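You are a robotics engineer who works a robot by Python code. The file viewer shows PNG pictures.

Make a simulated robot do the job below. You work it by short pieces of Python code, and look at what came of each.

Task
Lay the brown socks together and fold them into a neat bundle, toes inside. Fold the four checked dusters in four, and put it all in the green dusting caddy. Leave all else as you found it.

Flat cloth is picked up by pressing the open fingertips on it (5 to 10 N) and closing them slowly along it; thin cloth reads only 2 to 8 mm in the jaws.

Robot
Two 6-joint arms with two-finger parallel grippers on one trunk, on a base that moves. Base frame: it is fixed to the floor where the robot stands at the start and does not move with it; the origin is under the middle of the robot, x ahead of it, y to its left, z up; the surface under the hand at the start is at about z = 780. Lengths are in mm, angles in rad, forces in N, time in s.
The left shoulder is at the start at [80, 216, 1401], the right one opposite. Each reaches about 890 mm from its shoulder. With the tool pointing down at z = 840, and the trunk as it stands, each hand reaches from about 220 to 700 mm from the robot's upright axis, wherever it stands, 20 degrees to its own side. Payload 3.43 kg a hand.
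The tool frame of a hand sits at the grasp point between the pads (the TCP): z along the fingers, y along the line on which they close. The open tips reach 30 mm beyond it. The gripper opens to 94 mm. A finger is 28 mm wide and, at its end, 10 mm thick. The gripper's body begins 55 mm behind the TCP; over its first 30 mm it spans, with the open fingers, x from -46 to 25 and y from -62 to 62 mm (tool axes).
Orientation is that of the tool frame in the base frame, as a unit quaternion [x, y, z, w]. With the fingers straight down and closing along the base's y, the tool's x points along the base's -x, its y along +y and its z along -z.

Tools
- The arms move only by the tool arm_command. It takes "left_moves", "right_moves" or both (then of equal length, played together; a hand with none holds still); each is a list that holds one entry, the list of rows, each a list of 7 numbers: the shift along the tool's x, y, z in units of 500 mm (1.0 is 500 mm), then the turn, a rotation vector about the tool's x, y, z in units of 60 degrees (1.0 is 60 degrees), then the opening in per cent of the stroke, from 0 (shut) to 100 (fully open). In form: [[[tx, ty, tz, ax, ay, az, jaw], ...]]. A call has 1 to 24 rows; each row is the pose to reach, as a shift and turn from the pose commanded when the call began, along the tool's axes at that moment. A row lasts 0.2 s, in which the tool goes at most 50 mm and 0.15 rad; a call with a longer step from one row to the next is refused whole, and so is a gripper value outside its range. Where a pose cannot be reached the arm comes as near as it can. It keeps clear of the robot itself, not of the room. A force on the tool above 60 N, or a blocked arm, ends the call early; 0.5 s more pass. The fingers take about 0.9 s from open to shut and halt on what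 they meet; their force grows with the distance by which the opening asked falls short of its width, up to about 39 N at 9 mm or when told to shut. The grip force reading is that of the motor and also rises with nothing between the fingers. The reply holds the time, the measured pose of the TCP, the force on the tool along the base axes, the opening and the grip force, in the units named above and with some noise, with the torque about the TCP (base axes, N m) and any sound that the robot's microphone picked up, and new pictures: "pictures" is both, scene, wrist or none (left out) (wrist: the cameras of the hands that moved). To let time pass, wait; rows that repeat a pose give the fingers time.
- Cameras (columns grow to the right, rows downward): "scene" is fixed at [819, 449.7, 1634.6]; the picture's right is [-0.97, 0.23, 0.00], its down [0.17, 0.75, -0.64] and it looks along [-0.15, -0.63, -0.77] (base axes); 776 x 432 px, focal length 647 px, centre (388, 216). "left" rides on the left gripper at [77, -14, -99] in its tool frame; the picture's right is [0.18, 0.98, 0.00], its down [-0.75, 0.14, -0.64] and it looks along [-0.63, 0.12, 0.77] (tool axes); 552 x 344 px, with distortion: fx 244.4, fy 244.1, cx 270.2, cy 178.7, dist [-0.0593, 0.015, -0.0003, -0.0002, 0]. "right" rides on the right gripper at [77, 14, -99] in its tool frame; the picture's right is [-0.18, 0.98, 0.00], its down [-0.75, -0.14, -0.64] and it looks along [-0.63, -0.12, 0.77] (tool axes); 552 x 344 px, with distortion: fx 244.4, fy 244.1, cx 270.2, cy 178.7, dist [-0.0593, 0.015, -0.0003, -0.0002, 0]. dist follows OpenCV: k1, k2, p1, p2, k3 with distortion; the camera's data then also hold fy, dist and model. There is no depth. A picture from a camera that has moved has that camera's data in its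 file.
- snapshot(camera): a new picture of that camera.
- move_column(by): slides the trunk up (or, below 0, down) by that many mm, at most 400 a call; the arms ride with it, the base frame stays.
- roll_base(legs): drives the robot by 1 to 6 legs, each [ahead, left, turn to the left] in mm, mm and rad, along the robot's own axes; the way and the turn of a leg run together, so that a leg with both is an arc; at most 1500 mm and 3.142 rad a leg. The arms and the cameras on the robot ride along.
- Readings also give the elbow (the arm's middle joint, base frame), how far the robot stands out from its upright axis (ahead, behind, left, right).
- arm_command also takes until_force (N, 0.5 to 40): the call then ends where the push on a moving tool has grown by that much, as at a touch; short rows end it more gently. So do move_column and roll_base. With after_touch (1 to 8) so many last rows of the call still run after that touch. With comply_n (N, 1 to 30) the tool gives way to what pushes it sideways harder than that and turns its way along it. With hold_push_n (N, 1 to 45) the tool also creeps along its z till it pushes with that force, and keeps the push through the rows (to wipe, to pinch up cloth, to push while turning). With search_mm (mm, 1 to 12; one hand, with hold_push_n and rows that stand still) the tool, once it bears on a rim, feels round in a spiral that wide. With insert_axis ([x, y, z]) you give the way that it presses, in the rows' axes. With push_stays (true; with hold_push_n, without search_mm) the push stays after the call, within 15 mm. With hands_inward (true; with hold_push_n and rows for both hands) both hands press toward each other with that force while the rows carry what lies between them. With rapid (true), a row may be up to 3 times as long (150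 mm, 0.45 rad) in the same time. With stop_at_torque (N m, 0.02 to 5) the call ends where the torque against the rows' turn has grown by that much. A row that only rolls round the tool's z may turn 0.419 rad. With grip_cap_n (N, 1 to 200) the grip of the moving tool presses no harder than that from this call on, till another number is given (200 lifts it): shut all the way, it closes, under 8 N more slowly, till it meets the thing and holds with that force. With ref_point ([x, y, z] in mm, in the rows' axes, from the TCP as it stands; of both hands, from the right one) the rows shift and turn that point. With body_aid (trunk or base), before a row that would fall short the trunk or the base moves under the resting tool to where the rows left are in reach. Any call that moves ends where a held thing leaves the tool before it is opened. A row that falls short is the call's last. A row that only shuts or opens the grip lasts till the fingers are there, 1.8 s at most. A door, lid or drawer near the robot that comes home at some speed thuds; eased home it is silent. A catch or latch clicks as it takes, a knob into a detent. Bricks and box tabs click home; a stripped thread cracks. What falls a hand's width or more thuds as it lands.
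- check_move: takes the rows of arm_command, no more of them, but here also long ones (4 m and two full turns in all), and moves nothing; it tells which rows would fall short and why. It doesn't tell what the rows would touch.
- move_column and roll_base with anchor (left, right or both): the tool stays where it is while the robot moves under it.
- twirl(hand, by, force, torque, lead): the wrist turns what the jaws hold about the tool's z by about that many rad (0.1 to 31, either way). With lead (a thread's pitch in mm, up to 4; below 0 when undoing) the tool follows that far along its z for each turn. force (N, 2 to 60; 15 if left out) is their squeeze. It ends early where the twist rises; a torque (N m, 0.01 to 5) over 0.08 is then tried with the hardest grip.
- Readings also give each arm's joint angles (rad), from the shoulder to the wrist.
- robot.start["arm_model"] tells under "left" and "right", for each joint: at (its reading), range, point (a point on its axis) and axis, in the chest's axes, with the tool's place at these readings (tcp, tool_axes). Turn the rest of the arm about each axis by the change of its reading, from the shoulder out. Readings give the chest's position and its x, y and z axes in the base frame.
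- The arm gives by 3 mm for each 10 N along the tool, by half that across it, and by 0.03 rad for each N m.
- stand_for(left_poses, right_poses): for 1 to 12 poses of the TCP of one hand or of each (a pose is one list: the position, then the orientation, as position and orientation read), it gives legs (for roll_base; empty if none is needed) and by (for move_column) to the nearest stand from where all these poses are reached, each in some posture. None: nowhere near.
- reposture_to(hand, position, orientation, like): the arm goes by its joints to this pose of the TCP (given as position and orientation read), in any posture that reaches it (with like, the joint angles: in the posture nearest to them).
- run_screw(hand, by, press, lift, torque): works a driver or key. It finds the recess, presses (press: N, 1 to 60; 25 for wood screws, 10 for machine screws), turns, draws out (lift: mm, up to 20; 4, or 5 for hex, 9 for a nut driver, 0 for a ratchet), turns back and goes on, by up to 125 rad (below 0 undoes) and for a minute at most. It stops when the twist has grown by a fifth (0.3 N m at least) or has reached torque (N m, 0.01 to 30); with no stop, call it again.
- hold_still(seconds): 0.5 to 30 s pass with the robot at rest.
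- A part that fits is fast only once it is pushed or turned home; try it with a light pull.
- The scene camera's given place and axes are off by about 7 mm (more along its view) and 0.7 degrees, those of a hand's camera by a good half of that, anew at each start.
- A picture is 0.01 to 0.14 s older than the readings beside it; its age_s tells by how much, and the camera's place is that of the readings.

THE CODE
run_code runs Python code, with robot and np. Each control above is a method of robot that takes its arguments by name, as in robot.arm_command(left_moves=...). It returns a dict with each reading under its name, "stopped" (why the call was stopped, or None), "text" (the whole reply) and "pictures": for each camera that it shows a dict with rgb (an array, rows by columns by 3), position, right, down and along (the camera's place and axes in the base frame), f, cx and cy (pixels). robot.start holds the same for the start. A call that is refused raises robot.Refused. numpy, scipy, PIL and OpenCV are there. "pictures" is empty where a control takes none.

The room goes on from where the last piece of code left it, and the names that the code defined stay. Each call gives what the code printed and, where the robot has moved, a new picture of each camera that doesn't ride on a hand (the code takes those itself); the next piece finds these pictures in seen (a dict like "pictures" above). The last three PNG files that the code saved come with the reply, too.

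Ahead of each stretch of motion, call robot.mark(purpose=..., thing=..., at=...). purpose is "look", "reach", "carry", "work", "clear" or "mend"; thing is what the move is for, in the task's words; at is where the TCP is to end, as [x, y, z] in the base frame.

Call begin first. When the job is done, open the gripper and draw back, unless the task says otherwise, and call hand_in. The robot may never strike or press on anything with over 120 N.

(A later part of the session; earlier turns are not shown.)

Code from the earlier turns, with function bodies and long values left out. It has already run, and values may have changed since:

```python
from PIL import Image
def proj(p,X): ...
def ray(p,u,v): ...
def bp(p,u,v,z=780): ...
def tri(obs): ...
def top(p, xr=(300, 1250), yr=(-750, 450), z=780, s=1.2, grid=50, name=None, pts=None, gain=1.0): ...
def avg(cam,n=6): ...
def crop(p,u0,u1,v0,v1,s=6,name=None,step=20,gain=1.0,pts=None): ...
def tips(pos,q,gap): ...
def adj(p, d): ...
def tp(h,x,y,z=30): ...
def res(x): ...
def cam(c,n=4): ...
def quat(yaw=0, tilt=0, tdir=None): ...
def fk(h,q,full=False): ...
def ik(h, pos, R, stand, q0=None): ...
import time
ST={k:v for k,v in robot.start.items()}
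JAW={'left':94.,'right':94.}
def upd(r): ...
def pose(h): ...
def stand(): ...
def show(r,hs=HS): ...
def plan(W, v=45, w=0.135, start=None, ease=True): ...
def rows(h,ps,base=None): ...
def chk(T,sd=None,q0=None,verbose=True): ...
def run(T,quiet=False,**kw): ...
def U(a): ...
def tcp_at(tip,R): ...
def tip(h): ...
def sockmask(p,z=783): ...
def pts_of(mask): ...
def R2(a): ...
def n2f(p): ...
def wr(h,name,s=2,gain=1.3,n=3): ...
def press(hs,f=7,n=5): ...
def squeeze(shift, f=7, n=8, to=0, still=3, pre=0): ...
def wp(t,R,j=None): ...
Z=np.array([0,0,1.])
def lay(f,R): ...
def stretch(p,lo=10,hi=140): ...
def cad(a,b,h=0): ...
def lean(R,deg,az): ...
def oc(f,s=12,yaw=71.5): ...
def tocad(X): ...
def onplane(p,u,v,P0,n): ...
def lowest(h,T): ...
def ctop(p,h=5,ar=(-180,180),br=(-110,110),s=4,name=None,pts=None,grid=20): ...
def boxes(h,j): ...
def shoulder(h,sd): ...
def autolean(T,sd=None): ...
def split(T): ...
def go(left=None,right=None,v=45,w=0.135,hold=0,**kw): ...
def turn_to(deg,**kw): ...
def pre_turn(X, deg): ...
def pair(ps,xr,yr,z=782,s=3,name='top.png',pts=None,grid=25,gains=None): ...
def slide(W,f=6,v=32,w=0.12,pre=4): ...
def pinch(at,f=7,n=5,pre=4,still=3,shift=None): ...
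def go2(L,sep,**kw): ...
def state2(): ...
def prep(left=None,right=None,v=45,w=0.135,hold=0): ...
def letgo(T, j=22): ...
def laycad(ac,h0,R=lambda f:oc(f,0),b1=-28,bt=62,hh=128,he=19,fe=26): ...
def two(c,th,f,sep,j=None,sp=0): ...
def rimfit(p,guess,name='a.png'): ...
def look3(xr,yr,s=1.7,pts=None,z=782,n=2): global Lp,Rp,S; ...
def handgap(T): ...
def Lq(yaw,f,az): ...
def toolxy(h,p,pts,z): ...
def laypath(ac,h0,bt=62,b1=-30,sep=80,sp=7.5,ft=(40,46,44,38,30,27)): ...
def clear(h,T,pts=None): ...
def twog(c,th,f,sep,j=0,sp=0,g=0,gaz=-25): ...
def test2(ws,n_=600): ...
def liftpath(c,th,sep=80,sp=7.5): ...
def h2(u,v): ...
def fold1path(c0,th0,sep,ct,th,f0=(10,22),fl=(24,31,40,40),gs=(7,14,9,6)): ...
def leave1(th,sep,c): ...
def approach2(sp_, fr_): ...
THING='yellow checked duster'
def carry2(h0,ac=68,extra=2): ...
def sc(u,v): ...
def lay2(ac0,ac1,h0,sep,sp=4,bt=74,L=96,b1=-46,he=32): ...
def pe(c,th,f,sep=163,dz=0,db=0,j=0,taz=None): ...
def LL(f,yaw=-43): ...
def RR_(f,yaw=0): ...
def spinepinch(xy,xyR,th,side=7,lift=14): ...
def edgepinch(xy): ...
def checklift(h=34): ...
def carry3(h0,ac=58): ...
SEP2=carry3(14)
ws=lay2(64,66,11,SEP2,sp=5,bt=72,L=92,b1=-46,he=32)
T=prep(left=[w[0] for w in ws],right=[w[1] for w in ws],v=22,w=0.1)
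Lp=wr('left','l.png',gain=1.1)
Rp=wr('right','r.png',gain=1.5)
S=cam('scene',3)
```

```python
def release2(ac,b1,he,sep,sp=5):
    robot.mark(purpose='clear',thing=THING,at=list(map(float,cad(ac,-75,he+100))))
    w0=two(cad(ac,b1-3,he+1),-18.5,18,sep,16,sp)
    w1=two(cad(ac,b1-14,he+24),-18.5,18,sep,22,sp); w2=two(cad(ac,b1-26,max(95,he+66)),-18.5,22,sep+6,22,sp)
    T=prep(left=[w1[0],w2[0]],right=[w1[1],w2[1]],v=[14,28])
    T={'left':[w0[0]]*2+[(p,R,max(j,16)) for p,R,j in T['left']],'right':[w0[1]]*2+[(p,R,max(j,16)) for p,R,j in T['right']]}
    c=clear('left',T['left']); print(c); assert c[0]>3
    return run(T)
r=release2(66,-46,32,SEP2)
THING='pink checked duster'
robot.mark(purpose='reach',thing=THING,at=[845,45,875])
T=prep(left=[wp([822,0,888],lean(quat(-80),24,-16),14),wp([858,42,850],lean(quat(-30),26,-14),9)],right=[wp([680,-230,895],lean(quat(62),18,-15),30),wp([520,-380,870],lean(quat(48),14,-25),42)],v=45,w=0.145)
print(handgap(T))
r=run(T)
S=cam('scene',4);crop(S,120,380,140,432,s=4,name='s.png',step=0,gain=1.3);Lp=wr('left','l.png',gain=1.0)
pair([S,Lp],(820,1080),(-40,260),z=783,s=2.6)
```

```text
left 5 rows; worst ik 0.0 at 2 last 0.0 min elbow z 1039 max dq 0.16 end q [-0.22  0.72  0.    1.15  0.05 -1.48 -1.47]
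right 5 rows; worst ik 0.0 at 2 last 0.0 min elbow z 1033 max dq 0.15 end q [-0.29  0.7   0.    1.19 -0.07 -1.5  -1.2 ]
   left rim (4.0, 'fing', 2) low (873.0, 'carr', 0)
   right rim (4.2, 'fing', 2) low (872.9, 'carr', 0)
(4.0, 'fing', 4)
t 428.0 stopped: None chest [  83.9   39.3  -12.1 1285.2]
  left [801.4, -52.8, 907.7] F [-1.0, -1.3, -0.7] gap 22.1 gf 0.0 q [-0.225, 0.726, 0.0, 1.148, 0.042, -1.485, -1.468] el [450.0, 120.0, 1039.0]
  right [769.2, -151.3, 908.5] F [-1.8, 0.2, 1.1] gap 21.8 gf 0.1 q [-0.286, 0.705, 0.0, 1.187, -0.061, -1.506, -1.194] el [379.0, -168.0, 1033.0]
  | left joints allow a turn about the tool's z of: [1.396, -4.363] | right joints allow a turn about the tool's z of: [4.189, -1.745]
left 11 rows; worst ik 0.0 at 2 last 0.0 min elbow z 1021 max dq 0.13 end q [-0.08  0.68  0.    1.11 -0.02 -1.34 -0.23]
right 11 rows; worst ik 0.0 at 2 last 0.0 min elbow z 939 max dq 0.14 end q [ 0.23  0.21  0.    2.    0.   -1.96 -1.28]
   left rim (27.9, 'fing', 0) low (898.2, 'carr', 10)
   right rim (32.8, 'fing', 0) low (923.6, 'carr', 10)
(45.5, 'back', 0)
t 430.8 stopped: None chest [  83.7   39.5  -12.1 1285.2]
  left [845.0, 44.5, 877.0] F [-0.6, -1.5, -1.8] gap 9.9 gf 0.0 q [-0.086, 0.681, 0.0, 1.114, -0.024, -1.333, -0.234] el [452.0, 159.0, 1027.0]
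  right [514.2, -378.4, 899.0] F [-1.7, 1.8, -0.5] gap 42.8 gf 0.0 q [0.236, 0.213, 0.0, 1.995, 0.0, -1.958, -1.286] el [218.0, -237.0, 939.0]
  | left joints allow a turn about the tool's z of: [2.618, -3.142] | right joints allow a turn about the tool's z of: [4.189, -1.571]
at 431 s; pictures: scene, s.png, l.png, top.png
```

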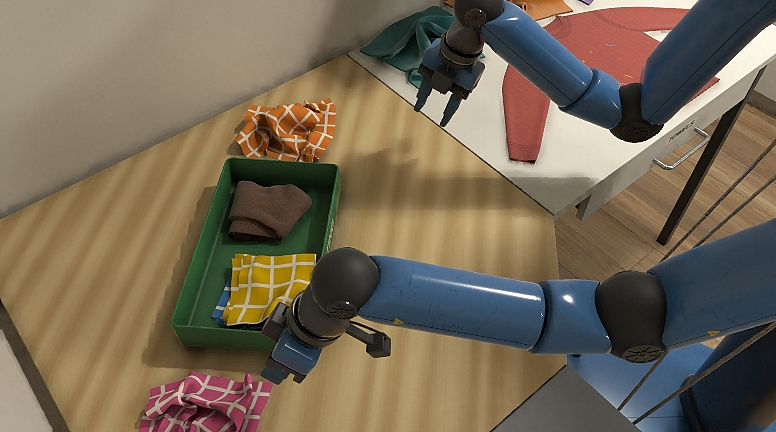

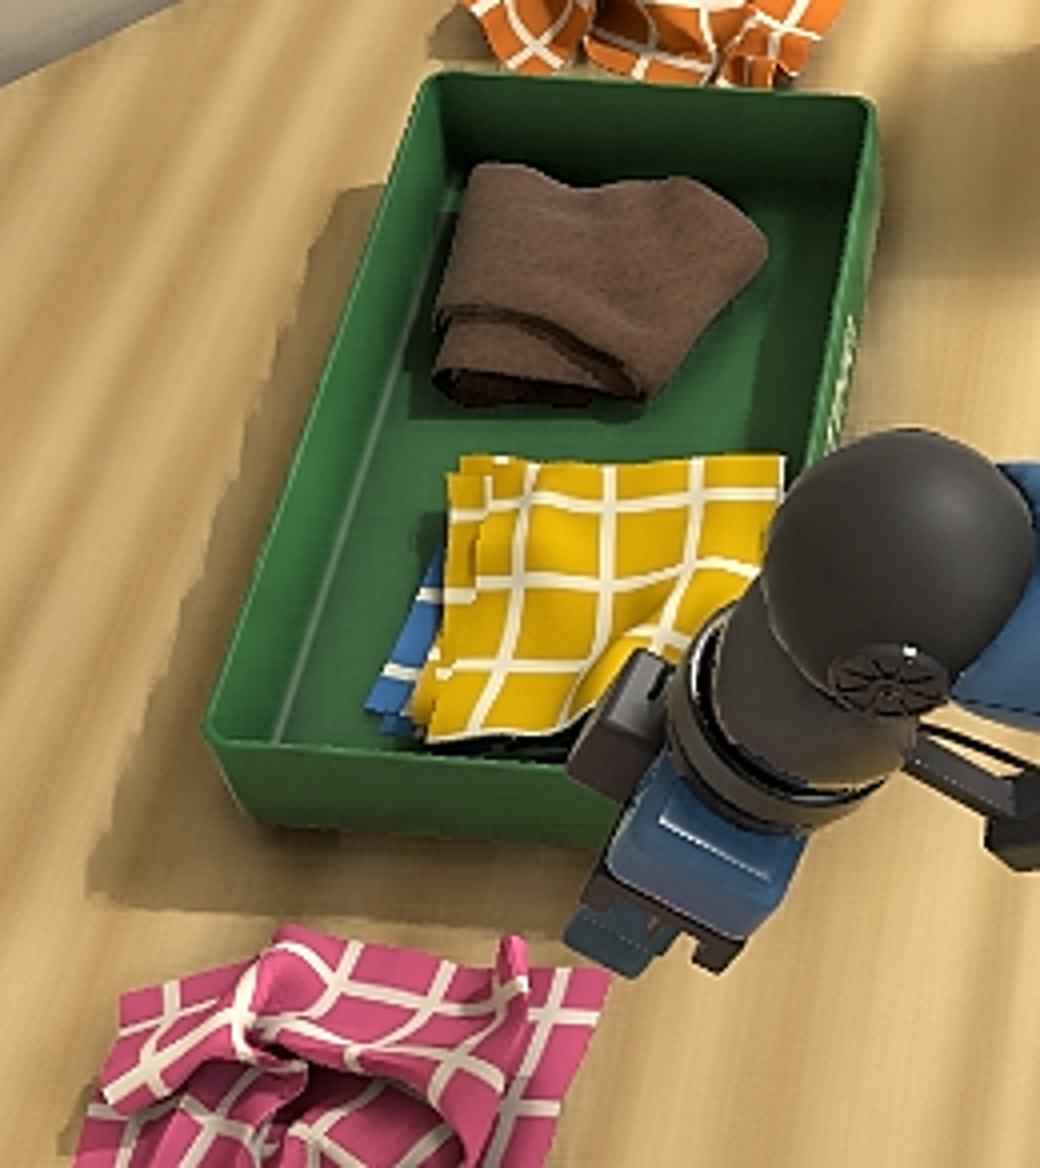

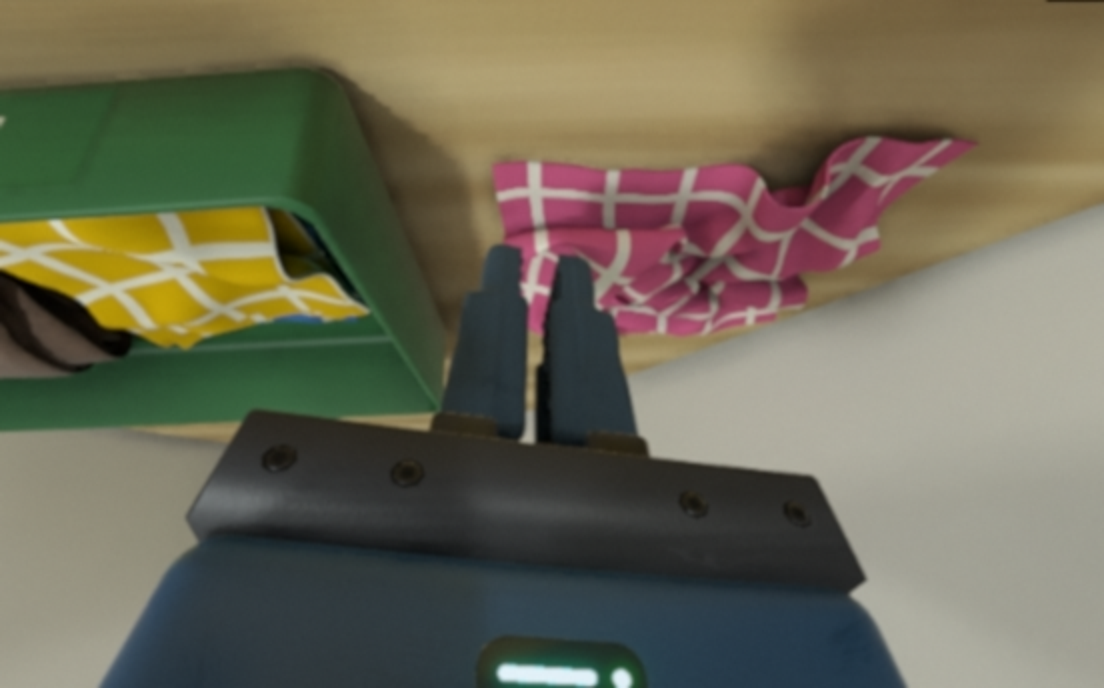

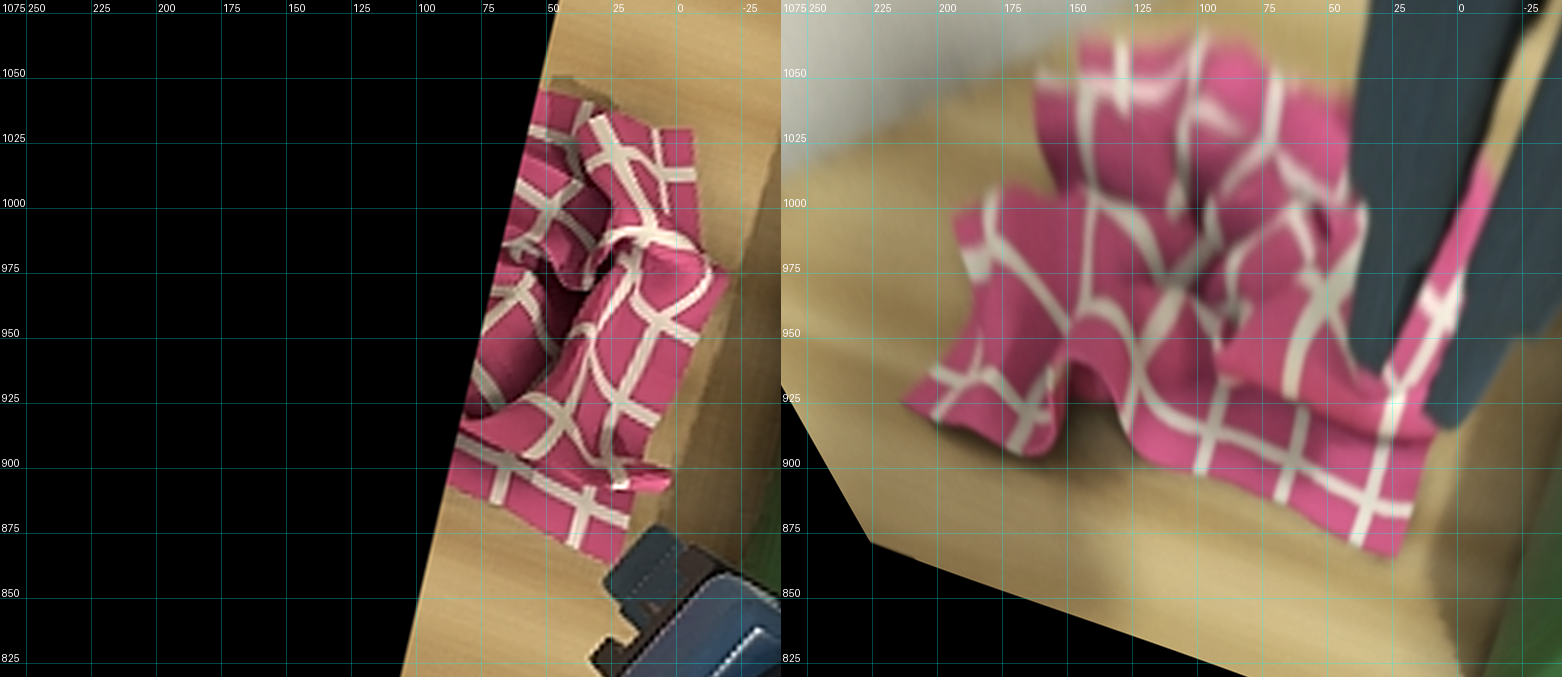

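```python
robot.mark(purpose='reach',thing=THING,at=[878,40,817])
def Lt(yaw,f): return lean(quat(yaw),f,-14)
r=go(left=[wp([880,42,822],Lt(-85,22),4),wp([887,38,790],Lt(-104,20),4)],v=[30,18],w=0.145)
robot.mark(purpose='work',thing=THING,at=[533,-262,812])
P=[((800,100),-122,9),((705,138),-128,0),((625,95),-112,0),((572,0),-92,0),((547,-130),-76,0),((533,-262),-68,0)]
W=[wp([x,y,785.5+12*np.sin(np.radians(f))],Lt(yw,f),4) for (x,y),yw,f in P]
Tt=plan({'left':W},36,0.12); print(len(Tt['left']),handgap({'left':Tt['left'],'right':[(*pose('right'),42)]*len(Tt['left'])}))
n=len(Tt['left']); print(robot.check_move(left_moves=[rows('left',Tt['left'])])['text'][:300])
Lp=wr('left','l.png',gain=1.0)
```

```text
left extra tilt [0. 0. 0. 0. 0. 0. 0. 0. 0. 2.]
left 10 rows; worst ik 0.0 at 7 last 0.0 min elbow z 1030 max dq 0.22 end q [-0.07  0.94  0.    0.46 -0.02 -1.01 -1.52]
   left rim (23.6, 'back', 9) low (842.5, 'carr', 9)
t 433.4 stopped: None chest [  83.6   39.4  -12.1 1285.2]
  left [875.5, 40.9, 817.9] F [-0.9, -0.2, -1.7] gap 5.4 gf 0.1 q [-0.072, 0.93, 0.0, 0.469, -0.009, -1.019, -1.529] el [507.0, 146.0, 1099.0]
  | left joints allow a turn about the tool's z of: [1.396, -4.538]
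20 (-6.3, 'wrist', 19)
every row is in reach
at 433 s; pictures: scene, l.png
```

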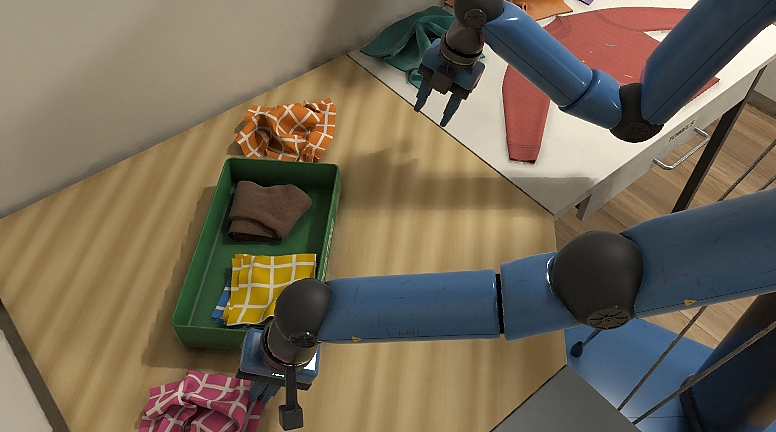

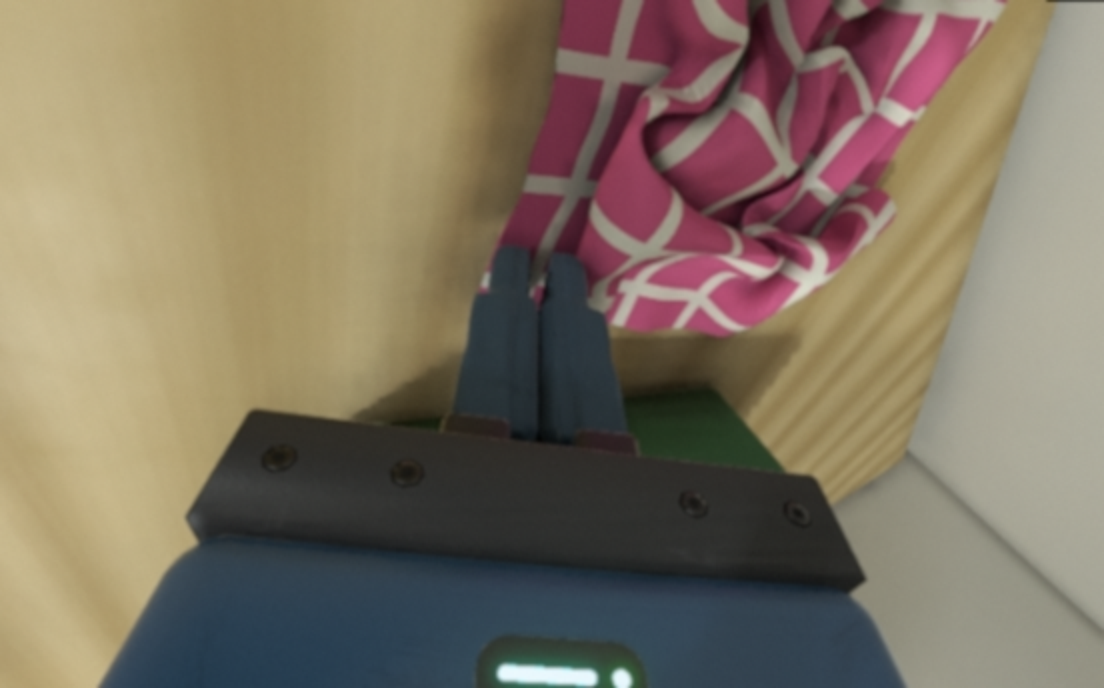

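```python
print(W, JAW, stand(), pose('left')[0], pose('right')[0], THING)
```

```text
[(array([795.45, 101.14, 817.01]), Rotation.from_matrix(array([[ 0.53,  0.84,  0.15],
                            [ 0.85, -0.53, -0.04],
                            [ 0.05,  0.15, -0.99]])), 4), (array([705. , 138. , 815.5]), Rotation.from_matrix(array([[ 0.62,  0.79,  0.  ],
                            [ 0.79, -0.62,  0.  ],
                            [ 0.  ,  0.  , -1.  ]])), 4), (array([625. ,  95. , 815.5]), Rotation.from_matrix(array([[ 0.37,  0.93,  0.  ],
                            [ 0.93, -0.37,  0.  ],
                            [ 0.  ,  0.  , -1.  ]])), 4), (array([572. ,   0. , 815.5]), Rotation.from_matrix(array([[ 0.03,  1.  ,  0.  ],
                            [ 1.  , -0.03,  0.  ],
                            [ 0.  ,  0.  , -1.  ]])), 4), (array([ 547. , -130. ,  815.5]), Rotation.from_matrix(array([[-0.24,  0.97,  0.  ],
                            [ 0.97,  0.24,  0.  ],
                            [ 0.  ,  0.  , -1.  ]])), 4), (array([ 533. , -262. ,  815.5]), Rotation.from_matrix(array([[-0.37,  0.93,  0.  ],
                            [ 0.93,  0.37,  0.  ],
                            [ 0.  ,  0.  , -1.  ]])), 4)] {'left': 4.0, 'right': 42.0} (83.6, 39.4, np.float64(-12.058340188118361), 1285.2) [875.5  40.9 817.9] [ 514.3 -378.2  898.9] pink checked duster
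at 433 s; pictures: none, as the robot has not moved
```

```python
S=cam('scene',4); Image.fromarray(S['rgb']).resize((1552,864),Image.BICUBIC).save('scene.png')
top(S,(350,1150),(-700,350),s=1.2,name='top.png',gain=1.2)
Lp=wr('left','l.png')
```

```text
at 433 s; pictures: scene.png, top.png, l.png
```

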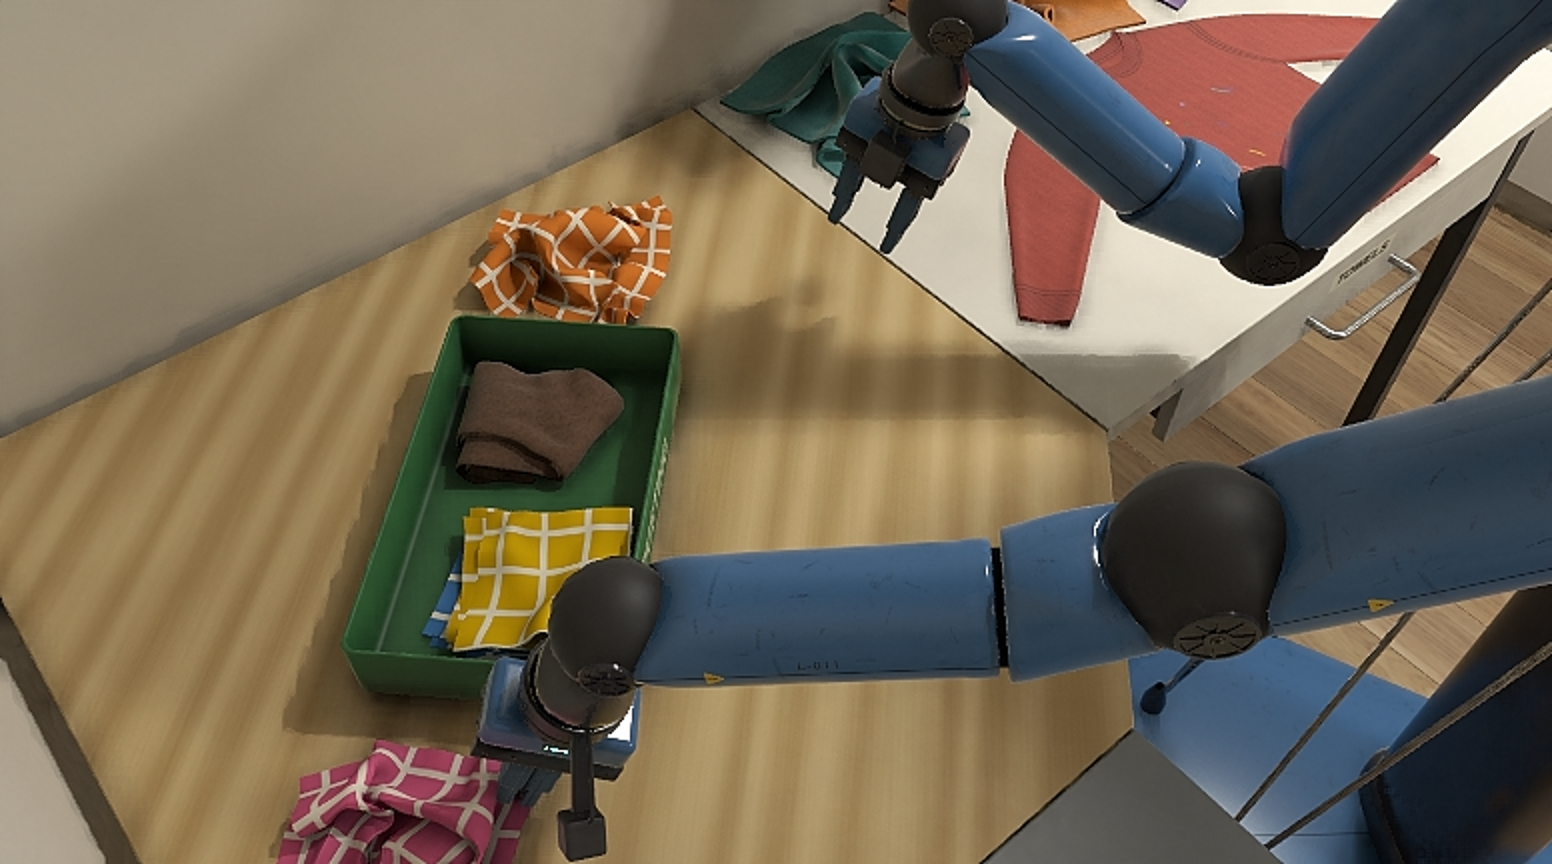

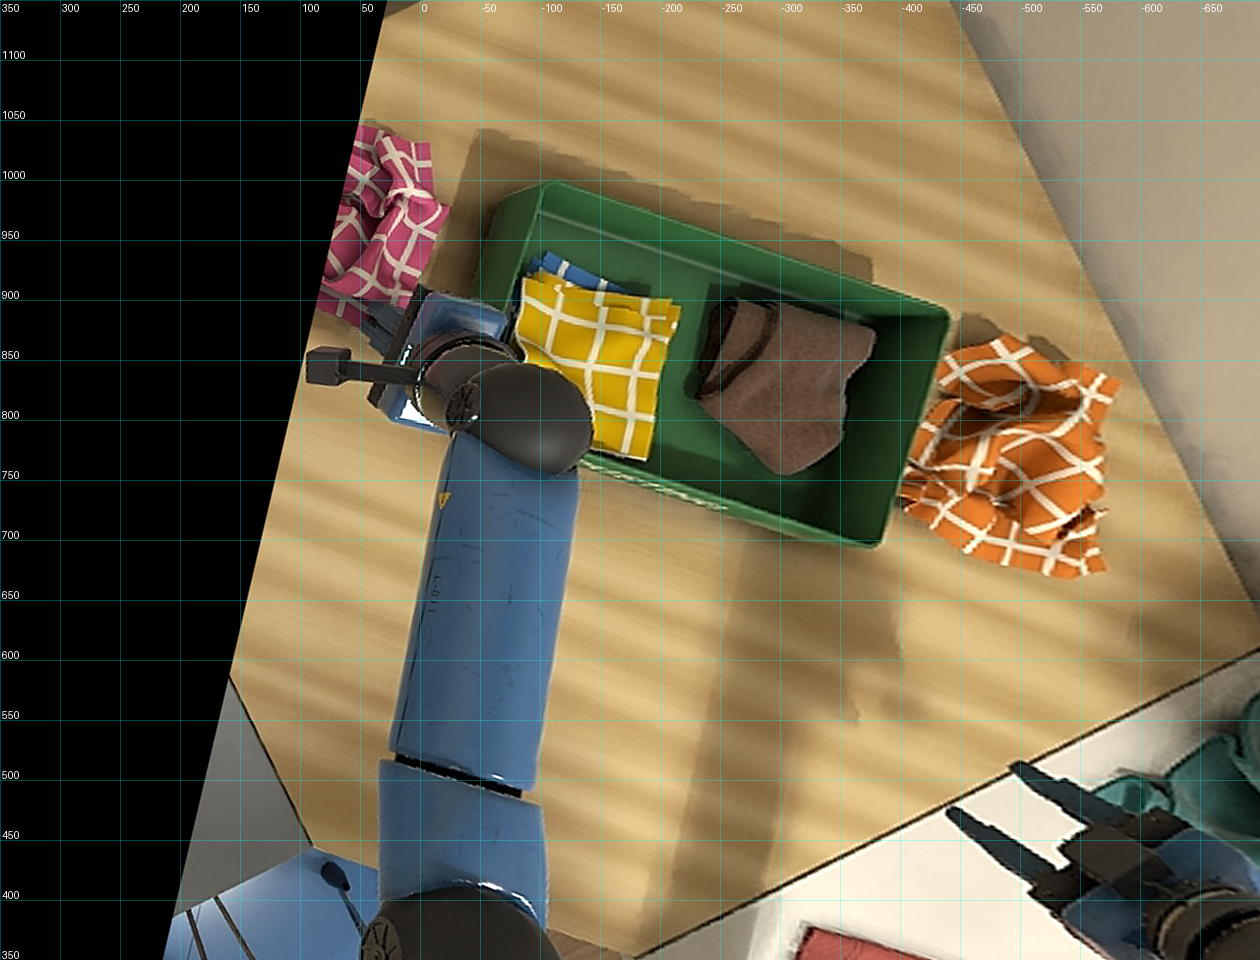

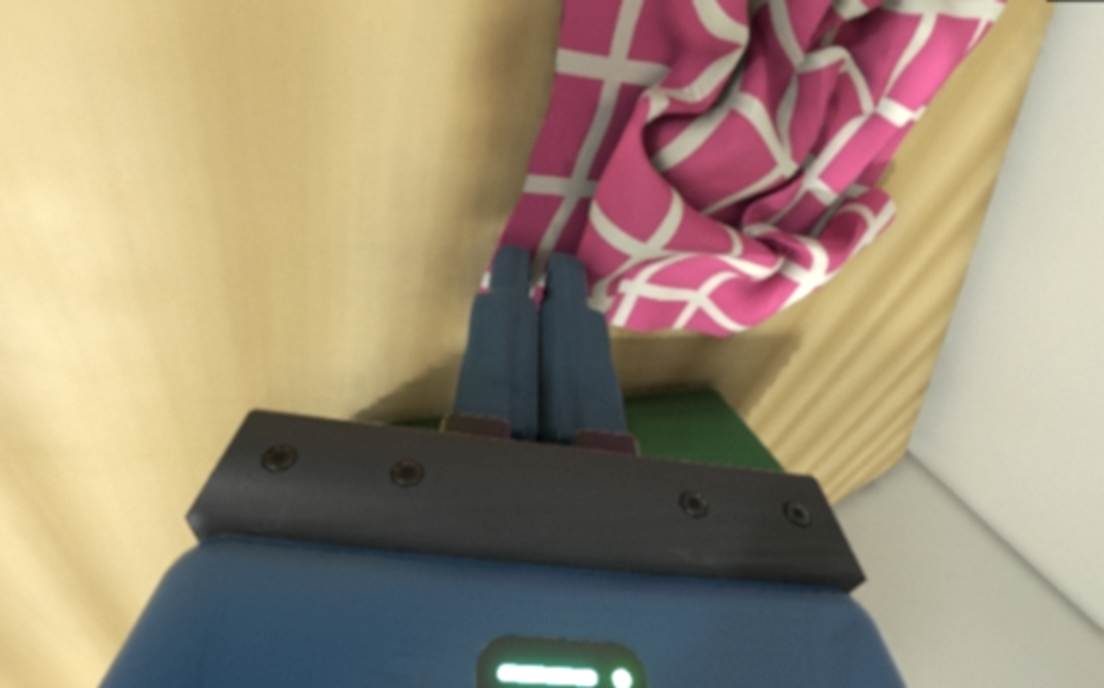

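```python
print(pose('right')[1].as_euler('zyx',degrees=True), pose('right')[1].as_matrix().round(2), tip('right'))
Tl=plan({'left':W},36,0.12)
def gapw(pr):
    return handgap({'left':Tl['left'],'right':[pr]*len(Tl['left'])})
print(gapw((*pose('right'),42)))
for t in [(500,-410,870),(490,-420,870),(470,-420,870)]:
    for yw in (32,45):
        pr=wp(t,lean(quat(yw),10,-30),42); print(t,yw,gapw(pr),ik('right',pr[0],pr[1],stand(),np.array(ST['right_joint angles']))[0])
```

```text
[132.54  12.82 173.68] [[-0.66 -0.72  0.22]
 [-0.75  0.65 -0.11]
 [-0.07 -0.24 -0.97]] [ 520.96 -381.42  869.83]
(-6.3, 'wrist', 19)
(500, -410, 870) 32 (19.4, 'wrist', 19) 7.856321006111597
(500, -410, 870) 45 (19.8, 'wrist', 19) 7.855967083688363
(490, -420, 870) 32 (32.3, 'wrist', 19) 8.48944154399593
(490, -420, 870) 45 (33.7, 'wrist', 19) 8.489129791985665
(470, -420, 870) 32 (43.4, 'wrist', 19) 11.257164049228589
(470, -420, 870) 45 (48.5, 'wrist', 19) 11.257031462349223
at 433 s; pictures: none, as the robot has not moved
```

```python
T=prep(right=[wp((502,-412,862),lean(quat(45),15,-45),42)],v=30)
pr=T['right'][-1]; g=gapw(pr); print(g); assert g[0]>10
robot.mark(purpose='clear',thing='room for the pink checked duster',at=list(map(float,pr[0])))
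run(T)
robot.mark(purpose='work',thing=THING,at=[533,-262,812])
r=slide({'left':W},v=36,pre=3)
time.sleep(0.5)
look3((380,850),(-330,200),s=1.0)
top(S,(350,950),(-400,250),s=1.8,name='top2.png',gain=1.2)
```

```text
right 3 rows; worst ik 0.0 at 2 last 0.0 min elbow z 937 max dq 0.04 end q [ 0.28  0.19  0.    1.99 -0.08 -1.93 -1.31]
   right rim (178.4, 'fing', 0) low (915.5, 'carr', 2)
(13.1, 'wrist', 19)
t 434.4 stopped: None chest [  83.6   39.5  -12.1 1285.2]
  right [496.4, -407.4, 891.2] F [0.4, 0.6, -2.6] gap 42.8 gf 0.1 q [0.279, 0.194, 0.0, 1.99, -0.077, -1.932, -1.314] el [210.0, -238.0, 937.0]
  | right joints allow a turn about the tool's z of: [4.189, -1.571]
left 24 rows; worst ik 0.0 at 5 last 0.0 min elbow z 941 max dq 0.19 end q [-0.78  0.75  0.    0.85  0.   -1.61 -0.2 ]
t 435.9 stopped: None chest [  82.7   39.   -12.1 1285.3]
  left [872.6, 47.5, 813.7] F [0.5, -3.1, 5.3] gap 3.7 gf 0.1 q [-0.061, 0.946, 0.0, 0.429, -0.002, -1.018, -1.581] el [511.0, 149.0, 1103.0]
  | left hand out of reach, approached as far as the arm can: row 4 (row 4: joint 3 at its end (1 is at the shoulder); short by 4.0 mm and 0.017 rad) | left joints allow a turn about the tool's z of: [1.396, -4.538]
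at 436 s; pictures: scene, top.png, top2.png
```

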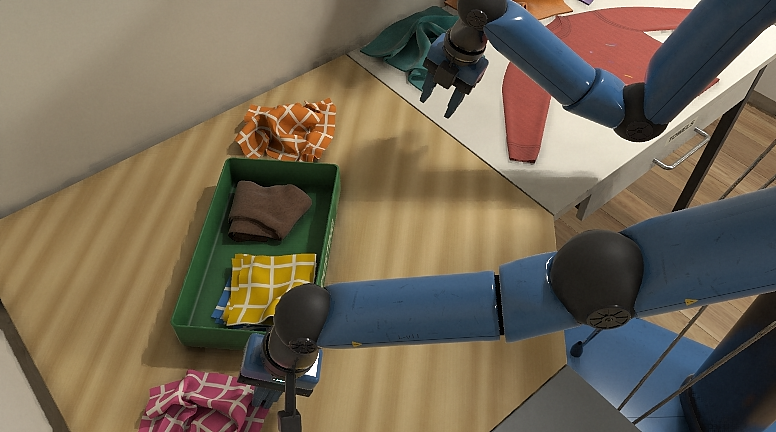

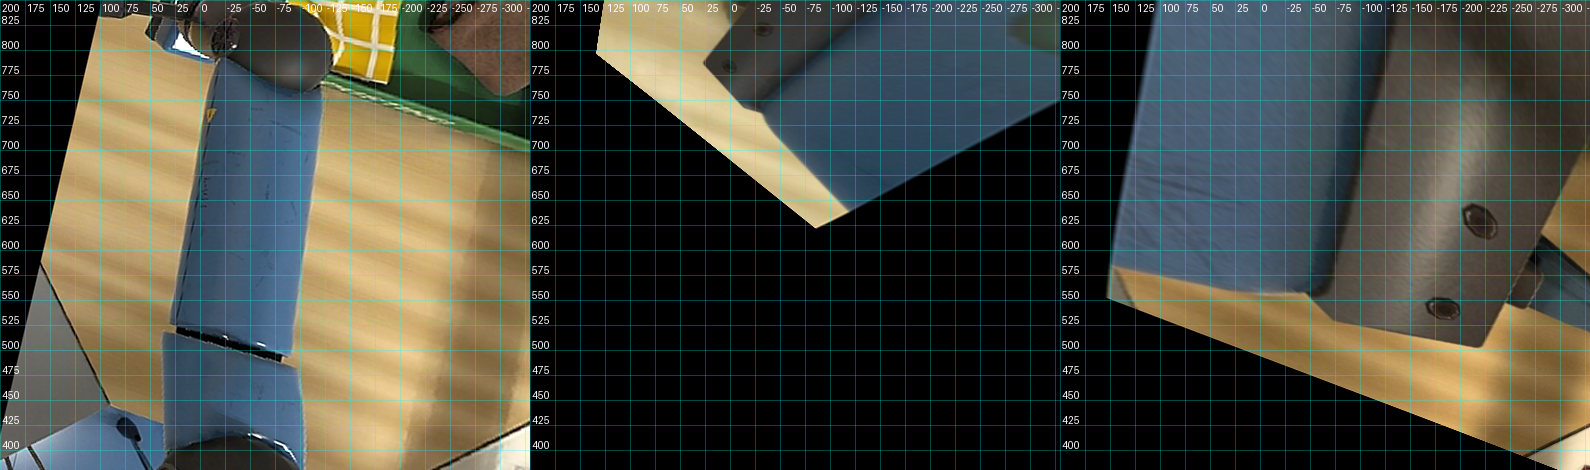

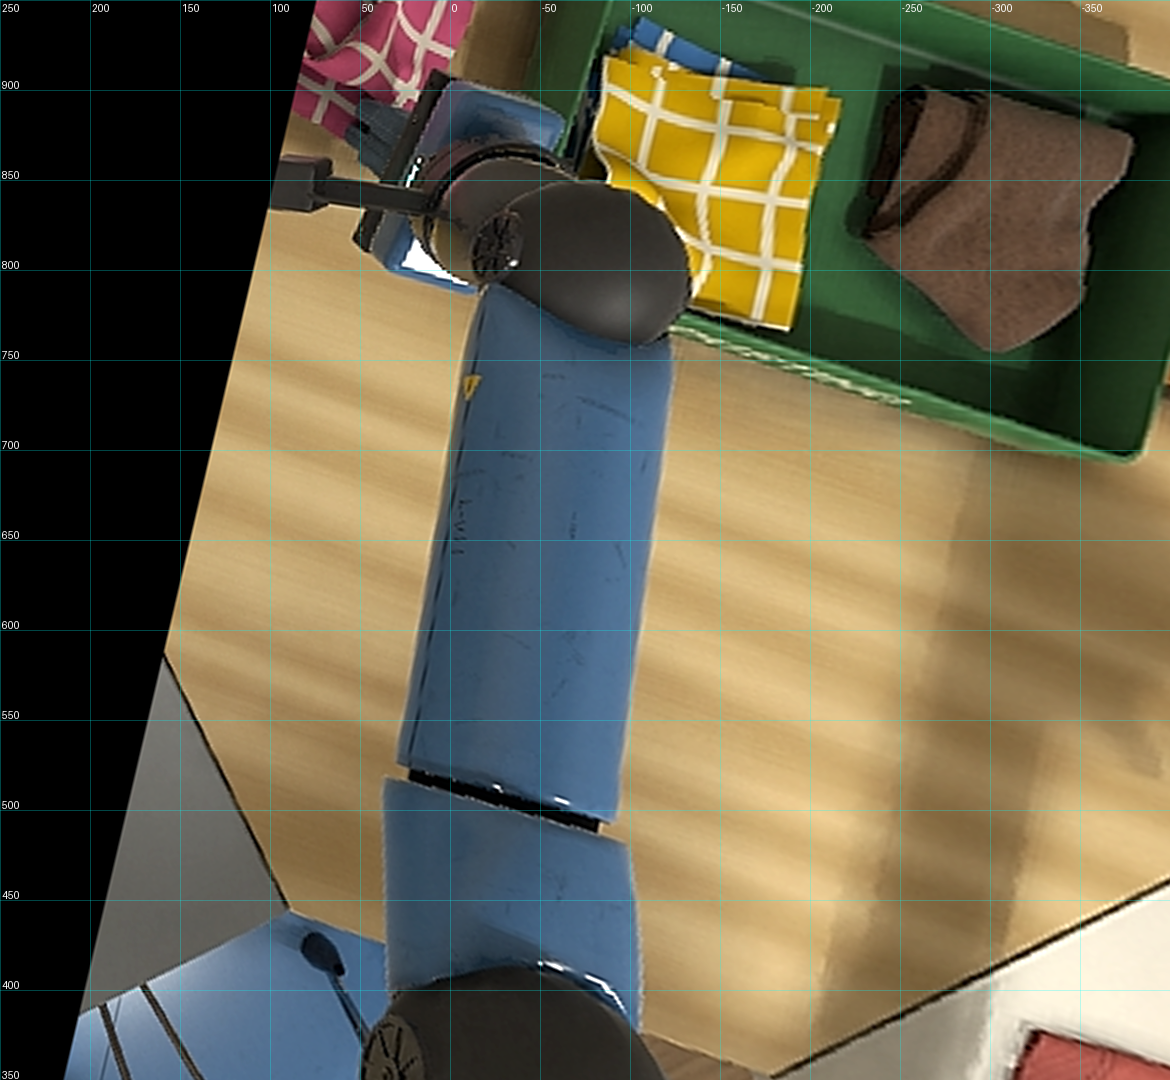

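```python
p,R=pose('left'); t0=tip('left'); print(t0, np.degrees(np.arccos(-R.as_matrix()[2,2])))
W=[wp((835,78,t0[2]),lean(quat(-114),17,-14),4),wp((775,112,785.5),lean(quat(-124),7,-14),4)]+W[1:]
T=plan({'left':W},36,0.12); print(len(T['left']))
q=np.array(ST['left_joint angles'])
for p_,R_,j in T['left'][:8]:
    e,q,el=ik('left',p_+R_.apply([0,0,4]),R_,stand(),q); print(p_.round(),round(e,1),q.round(2))
print(robot.check_move(left_moves=[rows('left',T['left'])])['text'][:300])
```

```text
[882.75  44.7  785.61] 20.540058409659363
20
[856.  60. 814.] 0.0 [-0.05  0.83  0.    0.65  0.   -1.14 -1.64]
[827.  80. 814.] 0.0 [-0.03  0.7   0.    0.91  0.   -1.31 -1.75]
[801.  97. 815.] 0.0 [-0.01  0.65  0.    1.02  0.01 -1.45 -1.85]
[774. 112. 815.] 0.0 [ 0.    0.6   0.    1.11  0.01 -1.58 -1.95]
[743. 127. 815.] 0.0 [ 0.02  0.53  0.    1.23  0.   -1.7  -2.  ]
[709. 138. 815.] 0.0 [ 0.02  0.46  0.    1.35  0.   -1.8  -2.04]
[675. 130. 816.] 0.0 [-0.    0.37  0.    1.49 -0.   -1.86 -1.92]
[645. 112. 816.] 0.0 [-0.06  0.3   0.    1.59 -0.   -1.89 -1.77]
every row is in reach
at 436 s; pictures: scene
```

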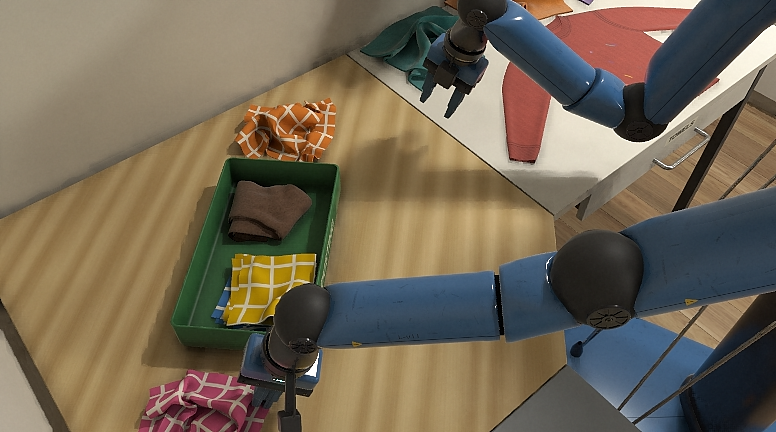

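```python
robot.mark(purpose='work',thing=THING,at=[533,-262,812])
r=slide({'left':W},v=36,pre=0)
time.sleep(0.5)
look3((380,850),(-330,200),s=1.0)
top(S,(350,950),(-400,250),s=1.8,name='top2.png',gain=1.2)
```

```text
left 20 rows; worst ik 0.0 at 18 last 0.0 min elbow z 941 max dq 0.25 end q [-0.78  0.75  0.    0.85  0.   -1.61 -0.2 ]
t 440.4 stopped: None chest [  83.2   39.7  -12.1 1285.2]
  left [534.7, -260.7, 811.6] F [1.5, 0.5, 4.5] gap 4.1 gf 0.1 q [-0.773, 0.759, 0.0, 0.831, 0.003, -1.593, -0.202] el [360.0, 4.0, 1048.0]
  | left joints allow a turn about the tool's z of: [2.793, -3.142]
at 440 s; pictures: scene, top.png, top2.png
```

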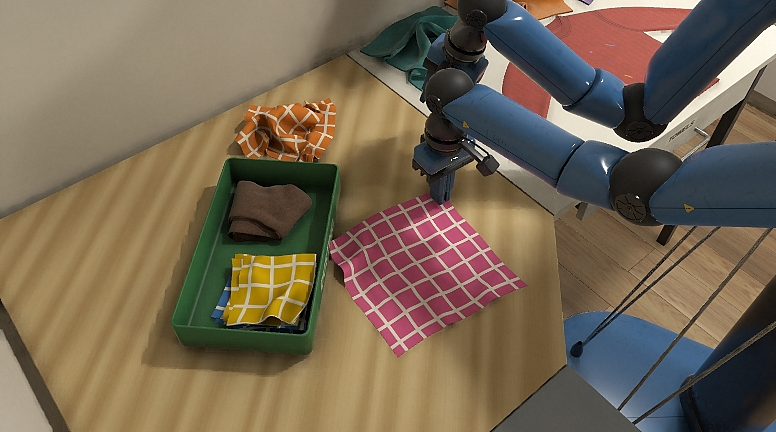

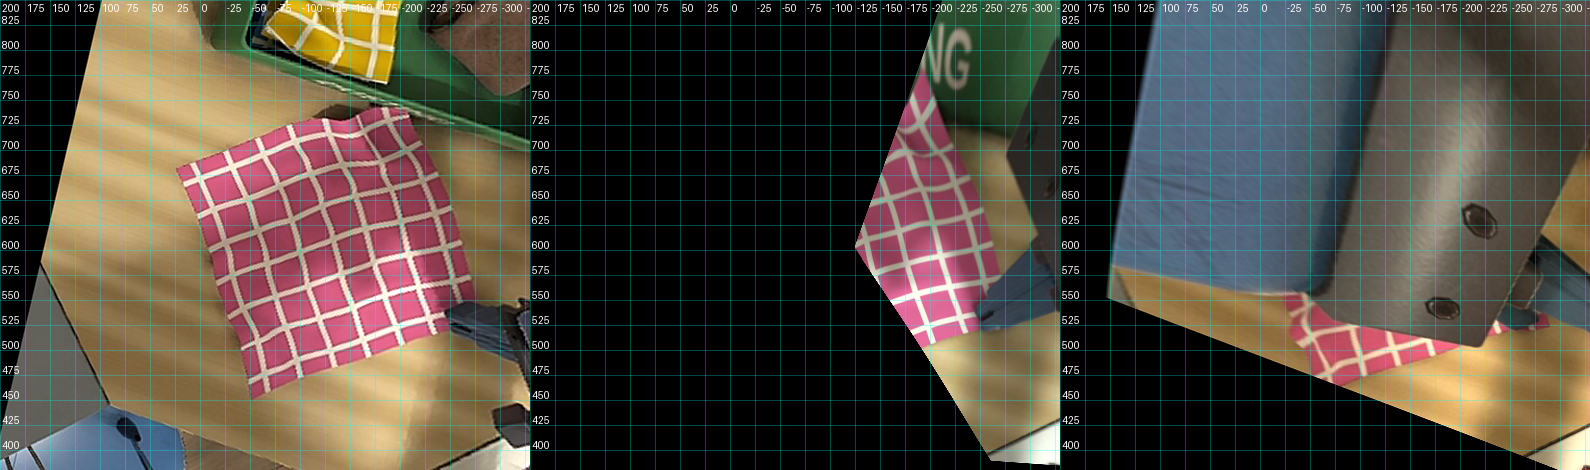

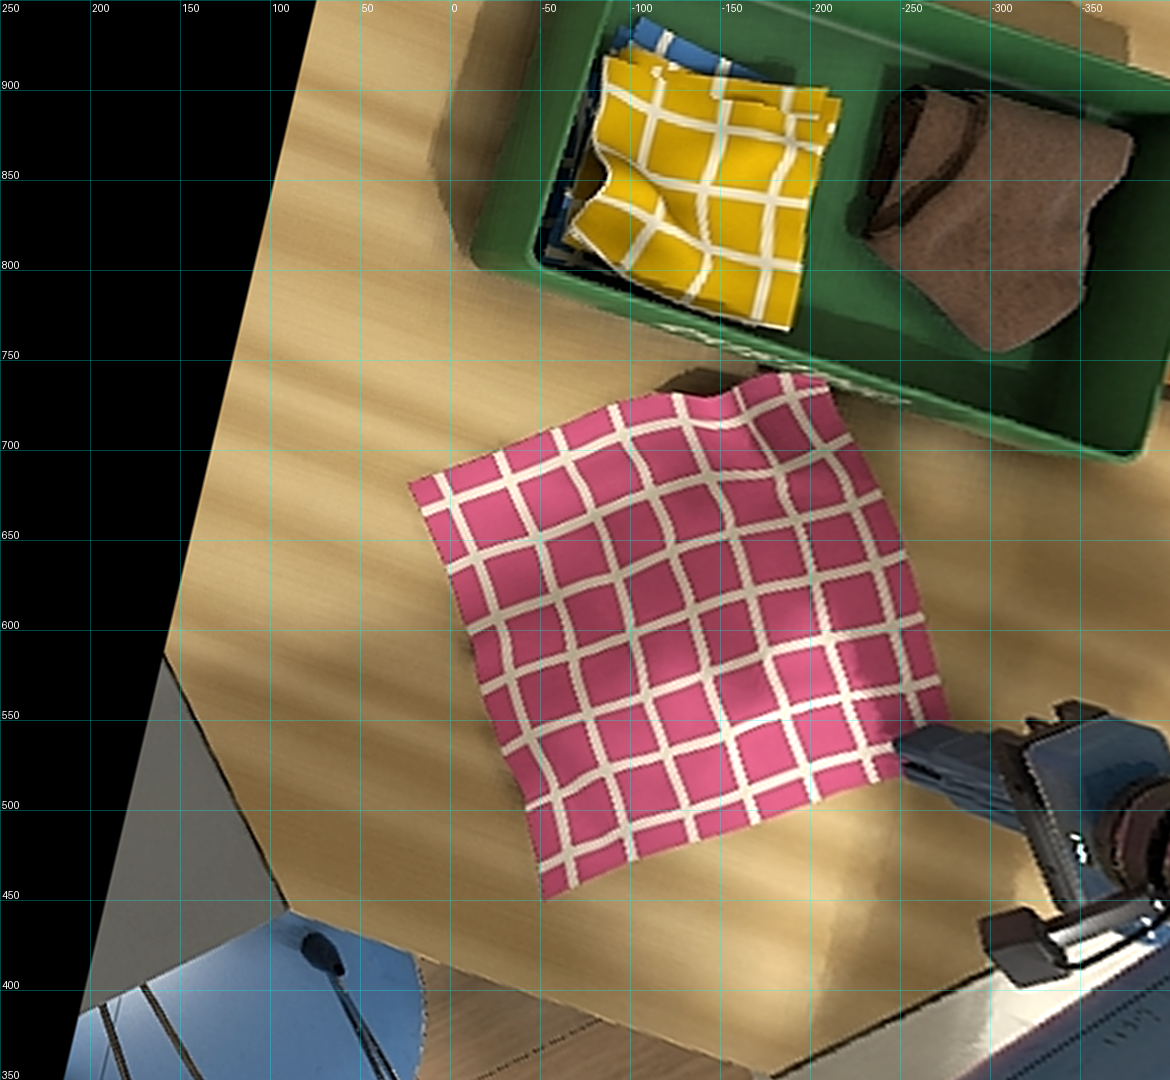

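```python
A_=np.array([725,-91,780.]);B_=np.array([492,-169,780.])
top(S,(430,780),(-300,50),s=3,name='top2.png',gain=1.2,pts=[A_,B_],z=782)
c=(A_+B_)/2; L_=np.linalg.norm(A_-B_); th=np.degrees(np.arctan2(*(A_-B_)[[1,0]]))-90; sep=L_-56
print(c,th,sep)
wl,wr_=two(c+16*Z,th,0,sep,42)
tl=tip('left')
T=prep(left=[wp(tl+[6,8,28],lean(quat(-76),2,-20),12),wp((640,-165,835),lean(quat(-125),6,-20),36),wl],
       right=[wp((503,-405,862),lean(quat(43),15,-45),42),wp((505,-300,850),lean(quat(30),9,-40),42),wr_],v=[25,45,35],w=0.145)
print(handgap(T),len(T['left']))
crop(S,200,340,235,350,s=7,name='c.png',step=0,gain=1.3)
```

```text
[ 608.5 -130.   780. ] -71.49131147581836 189.70917768776974
right extra tilt [0. 0. 0. 0. 2. 2. 2. 4. 4. 4. 4. 2. 2.]
left 13 rows; worst ik 0.0 at 1 last 0.0 min elbow z 1022 max dq 0.19 end q [-0.39  0.76  0.    0.88  0.   -1.64 -2.22]
right 13 rows; worst ik 1.0 at 6 last 0.0 min elbow z 929 max dq 0.12 end q [-0.28  0.15  0.    1.85  0.   -1.96 -0.25]
   left rim (32.3, 'carr', 12) low (863.4, 'carr', 0)
   right rim (167.3, 'fing', 7) low (862.8, 'carr', 12)
(11.5, 'wrist', 1) 13
at 440 s; pictures: scene, top2.png, c.png
```

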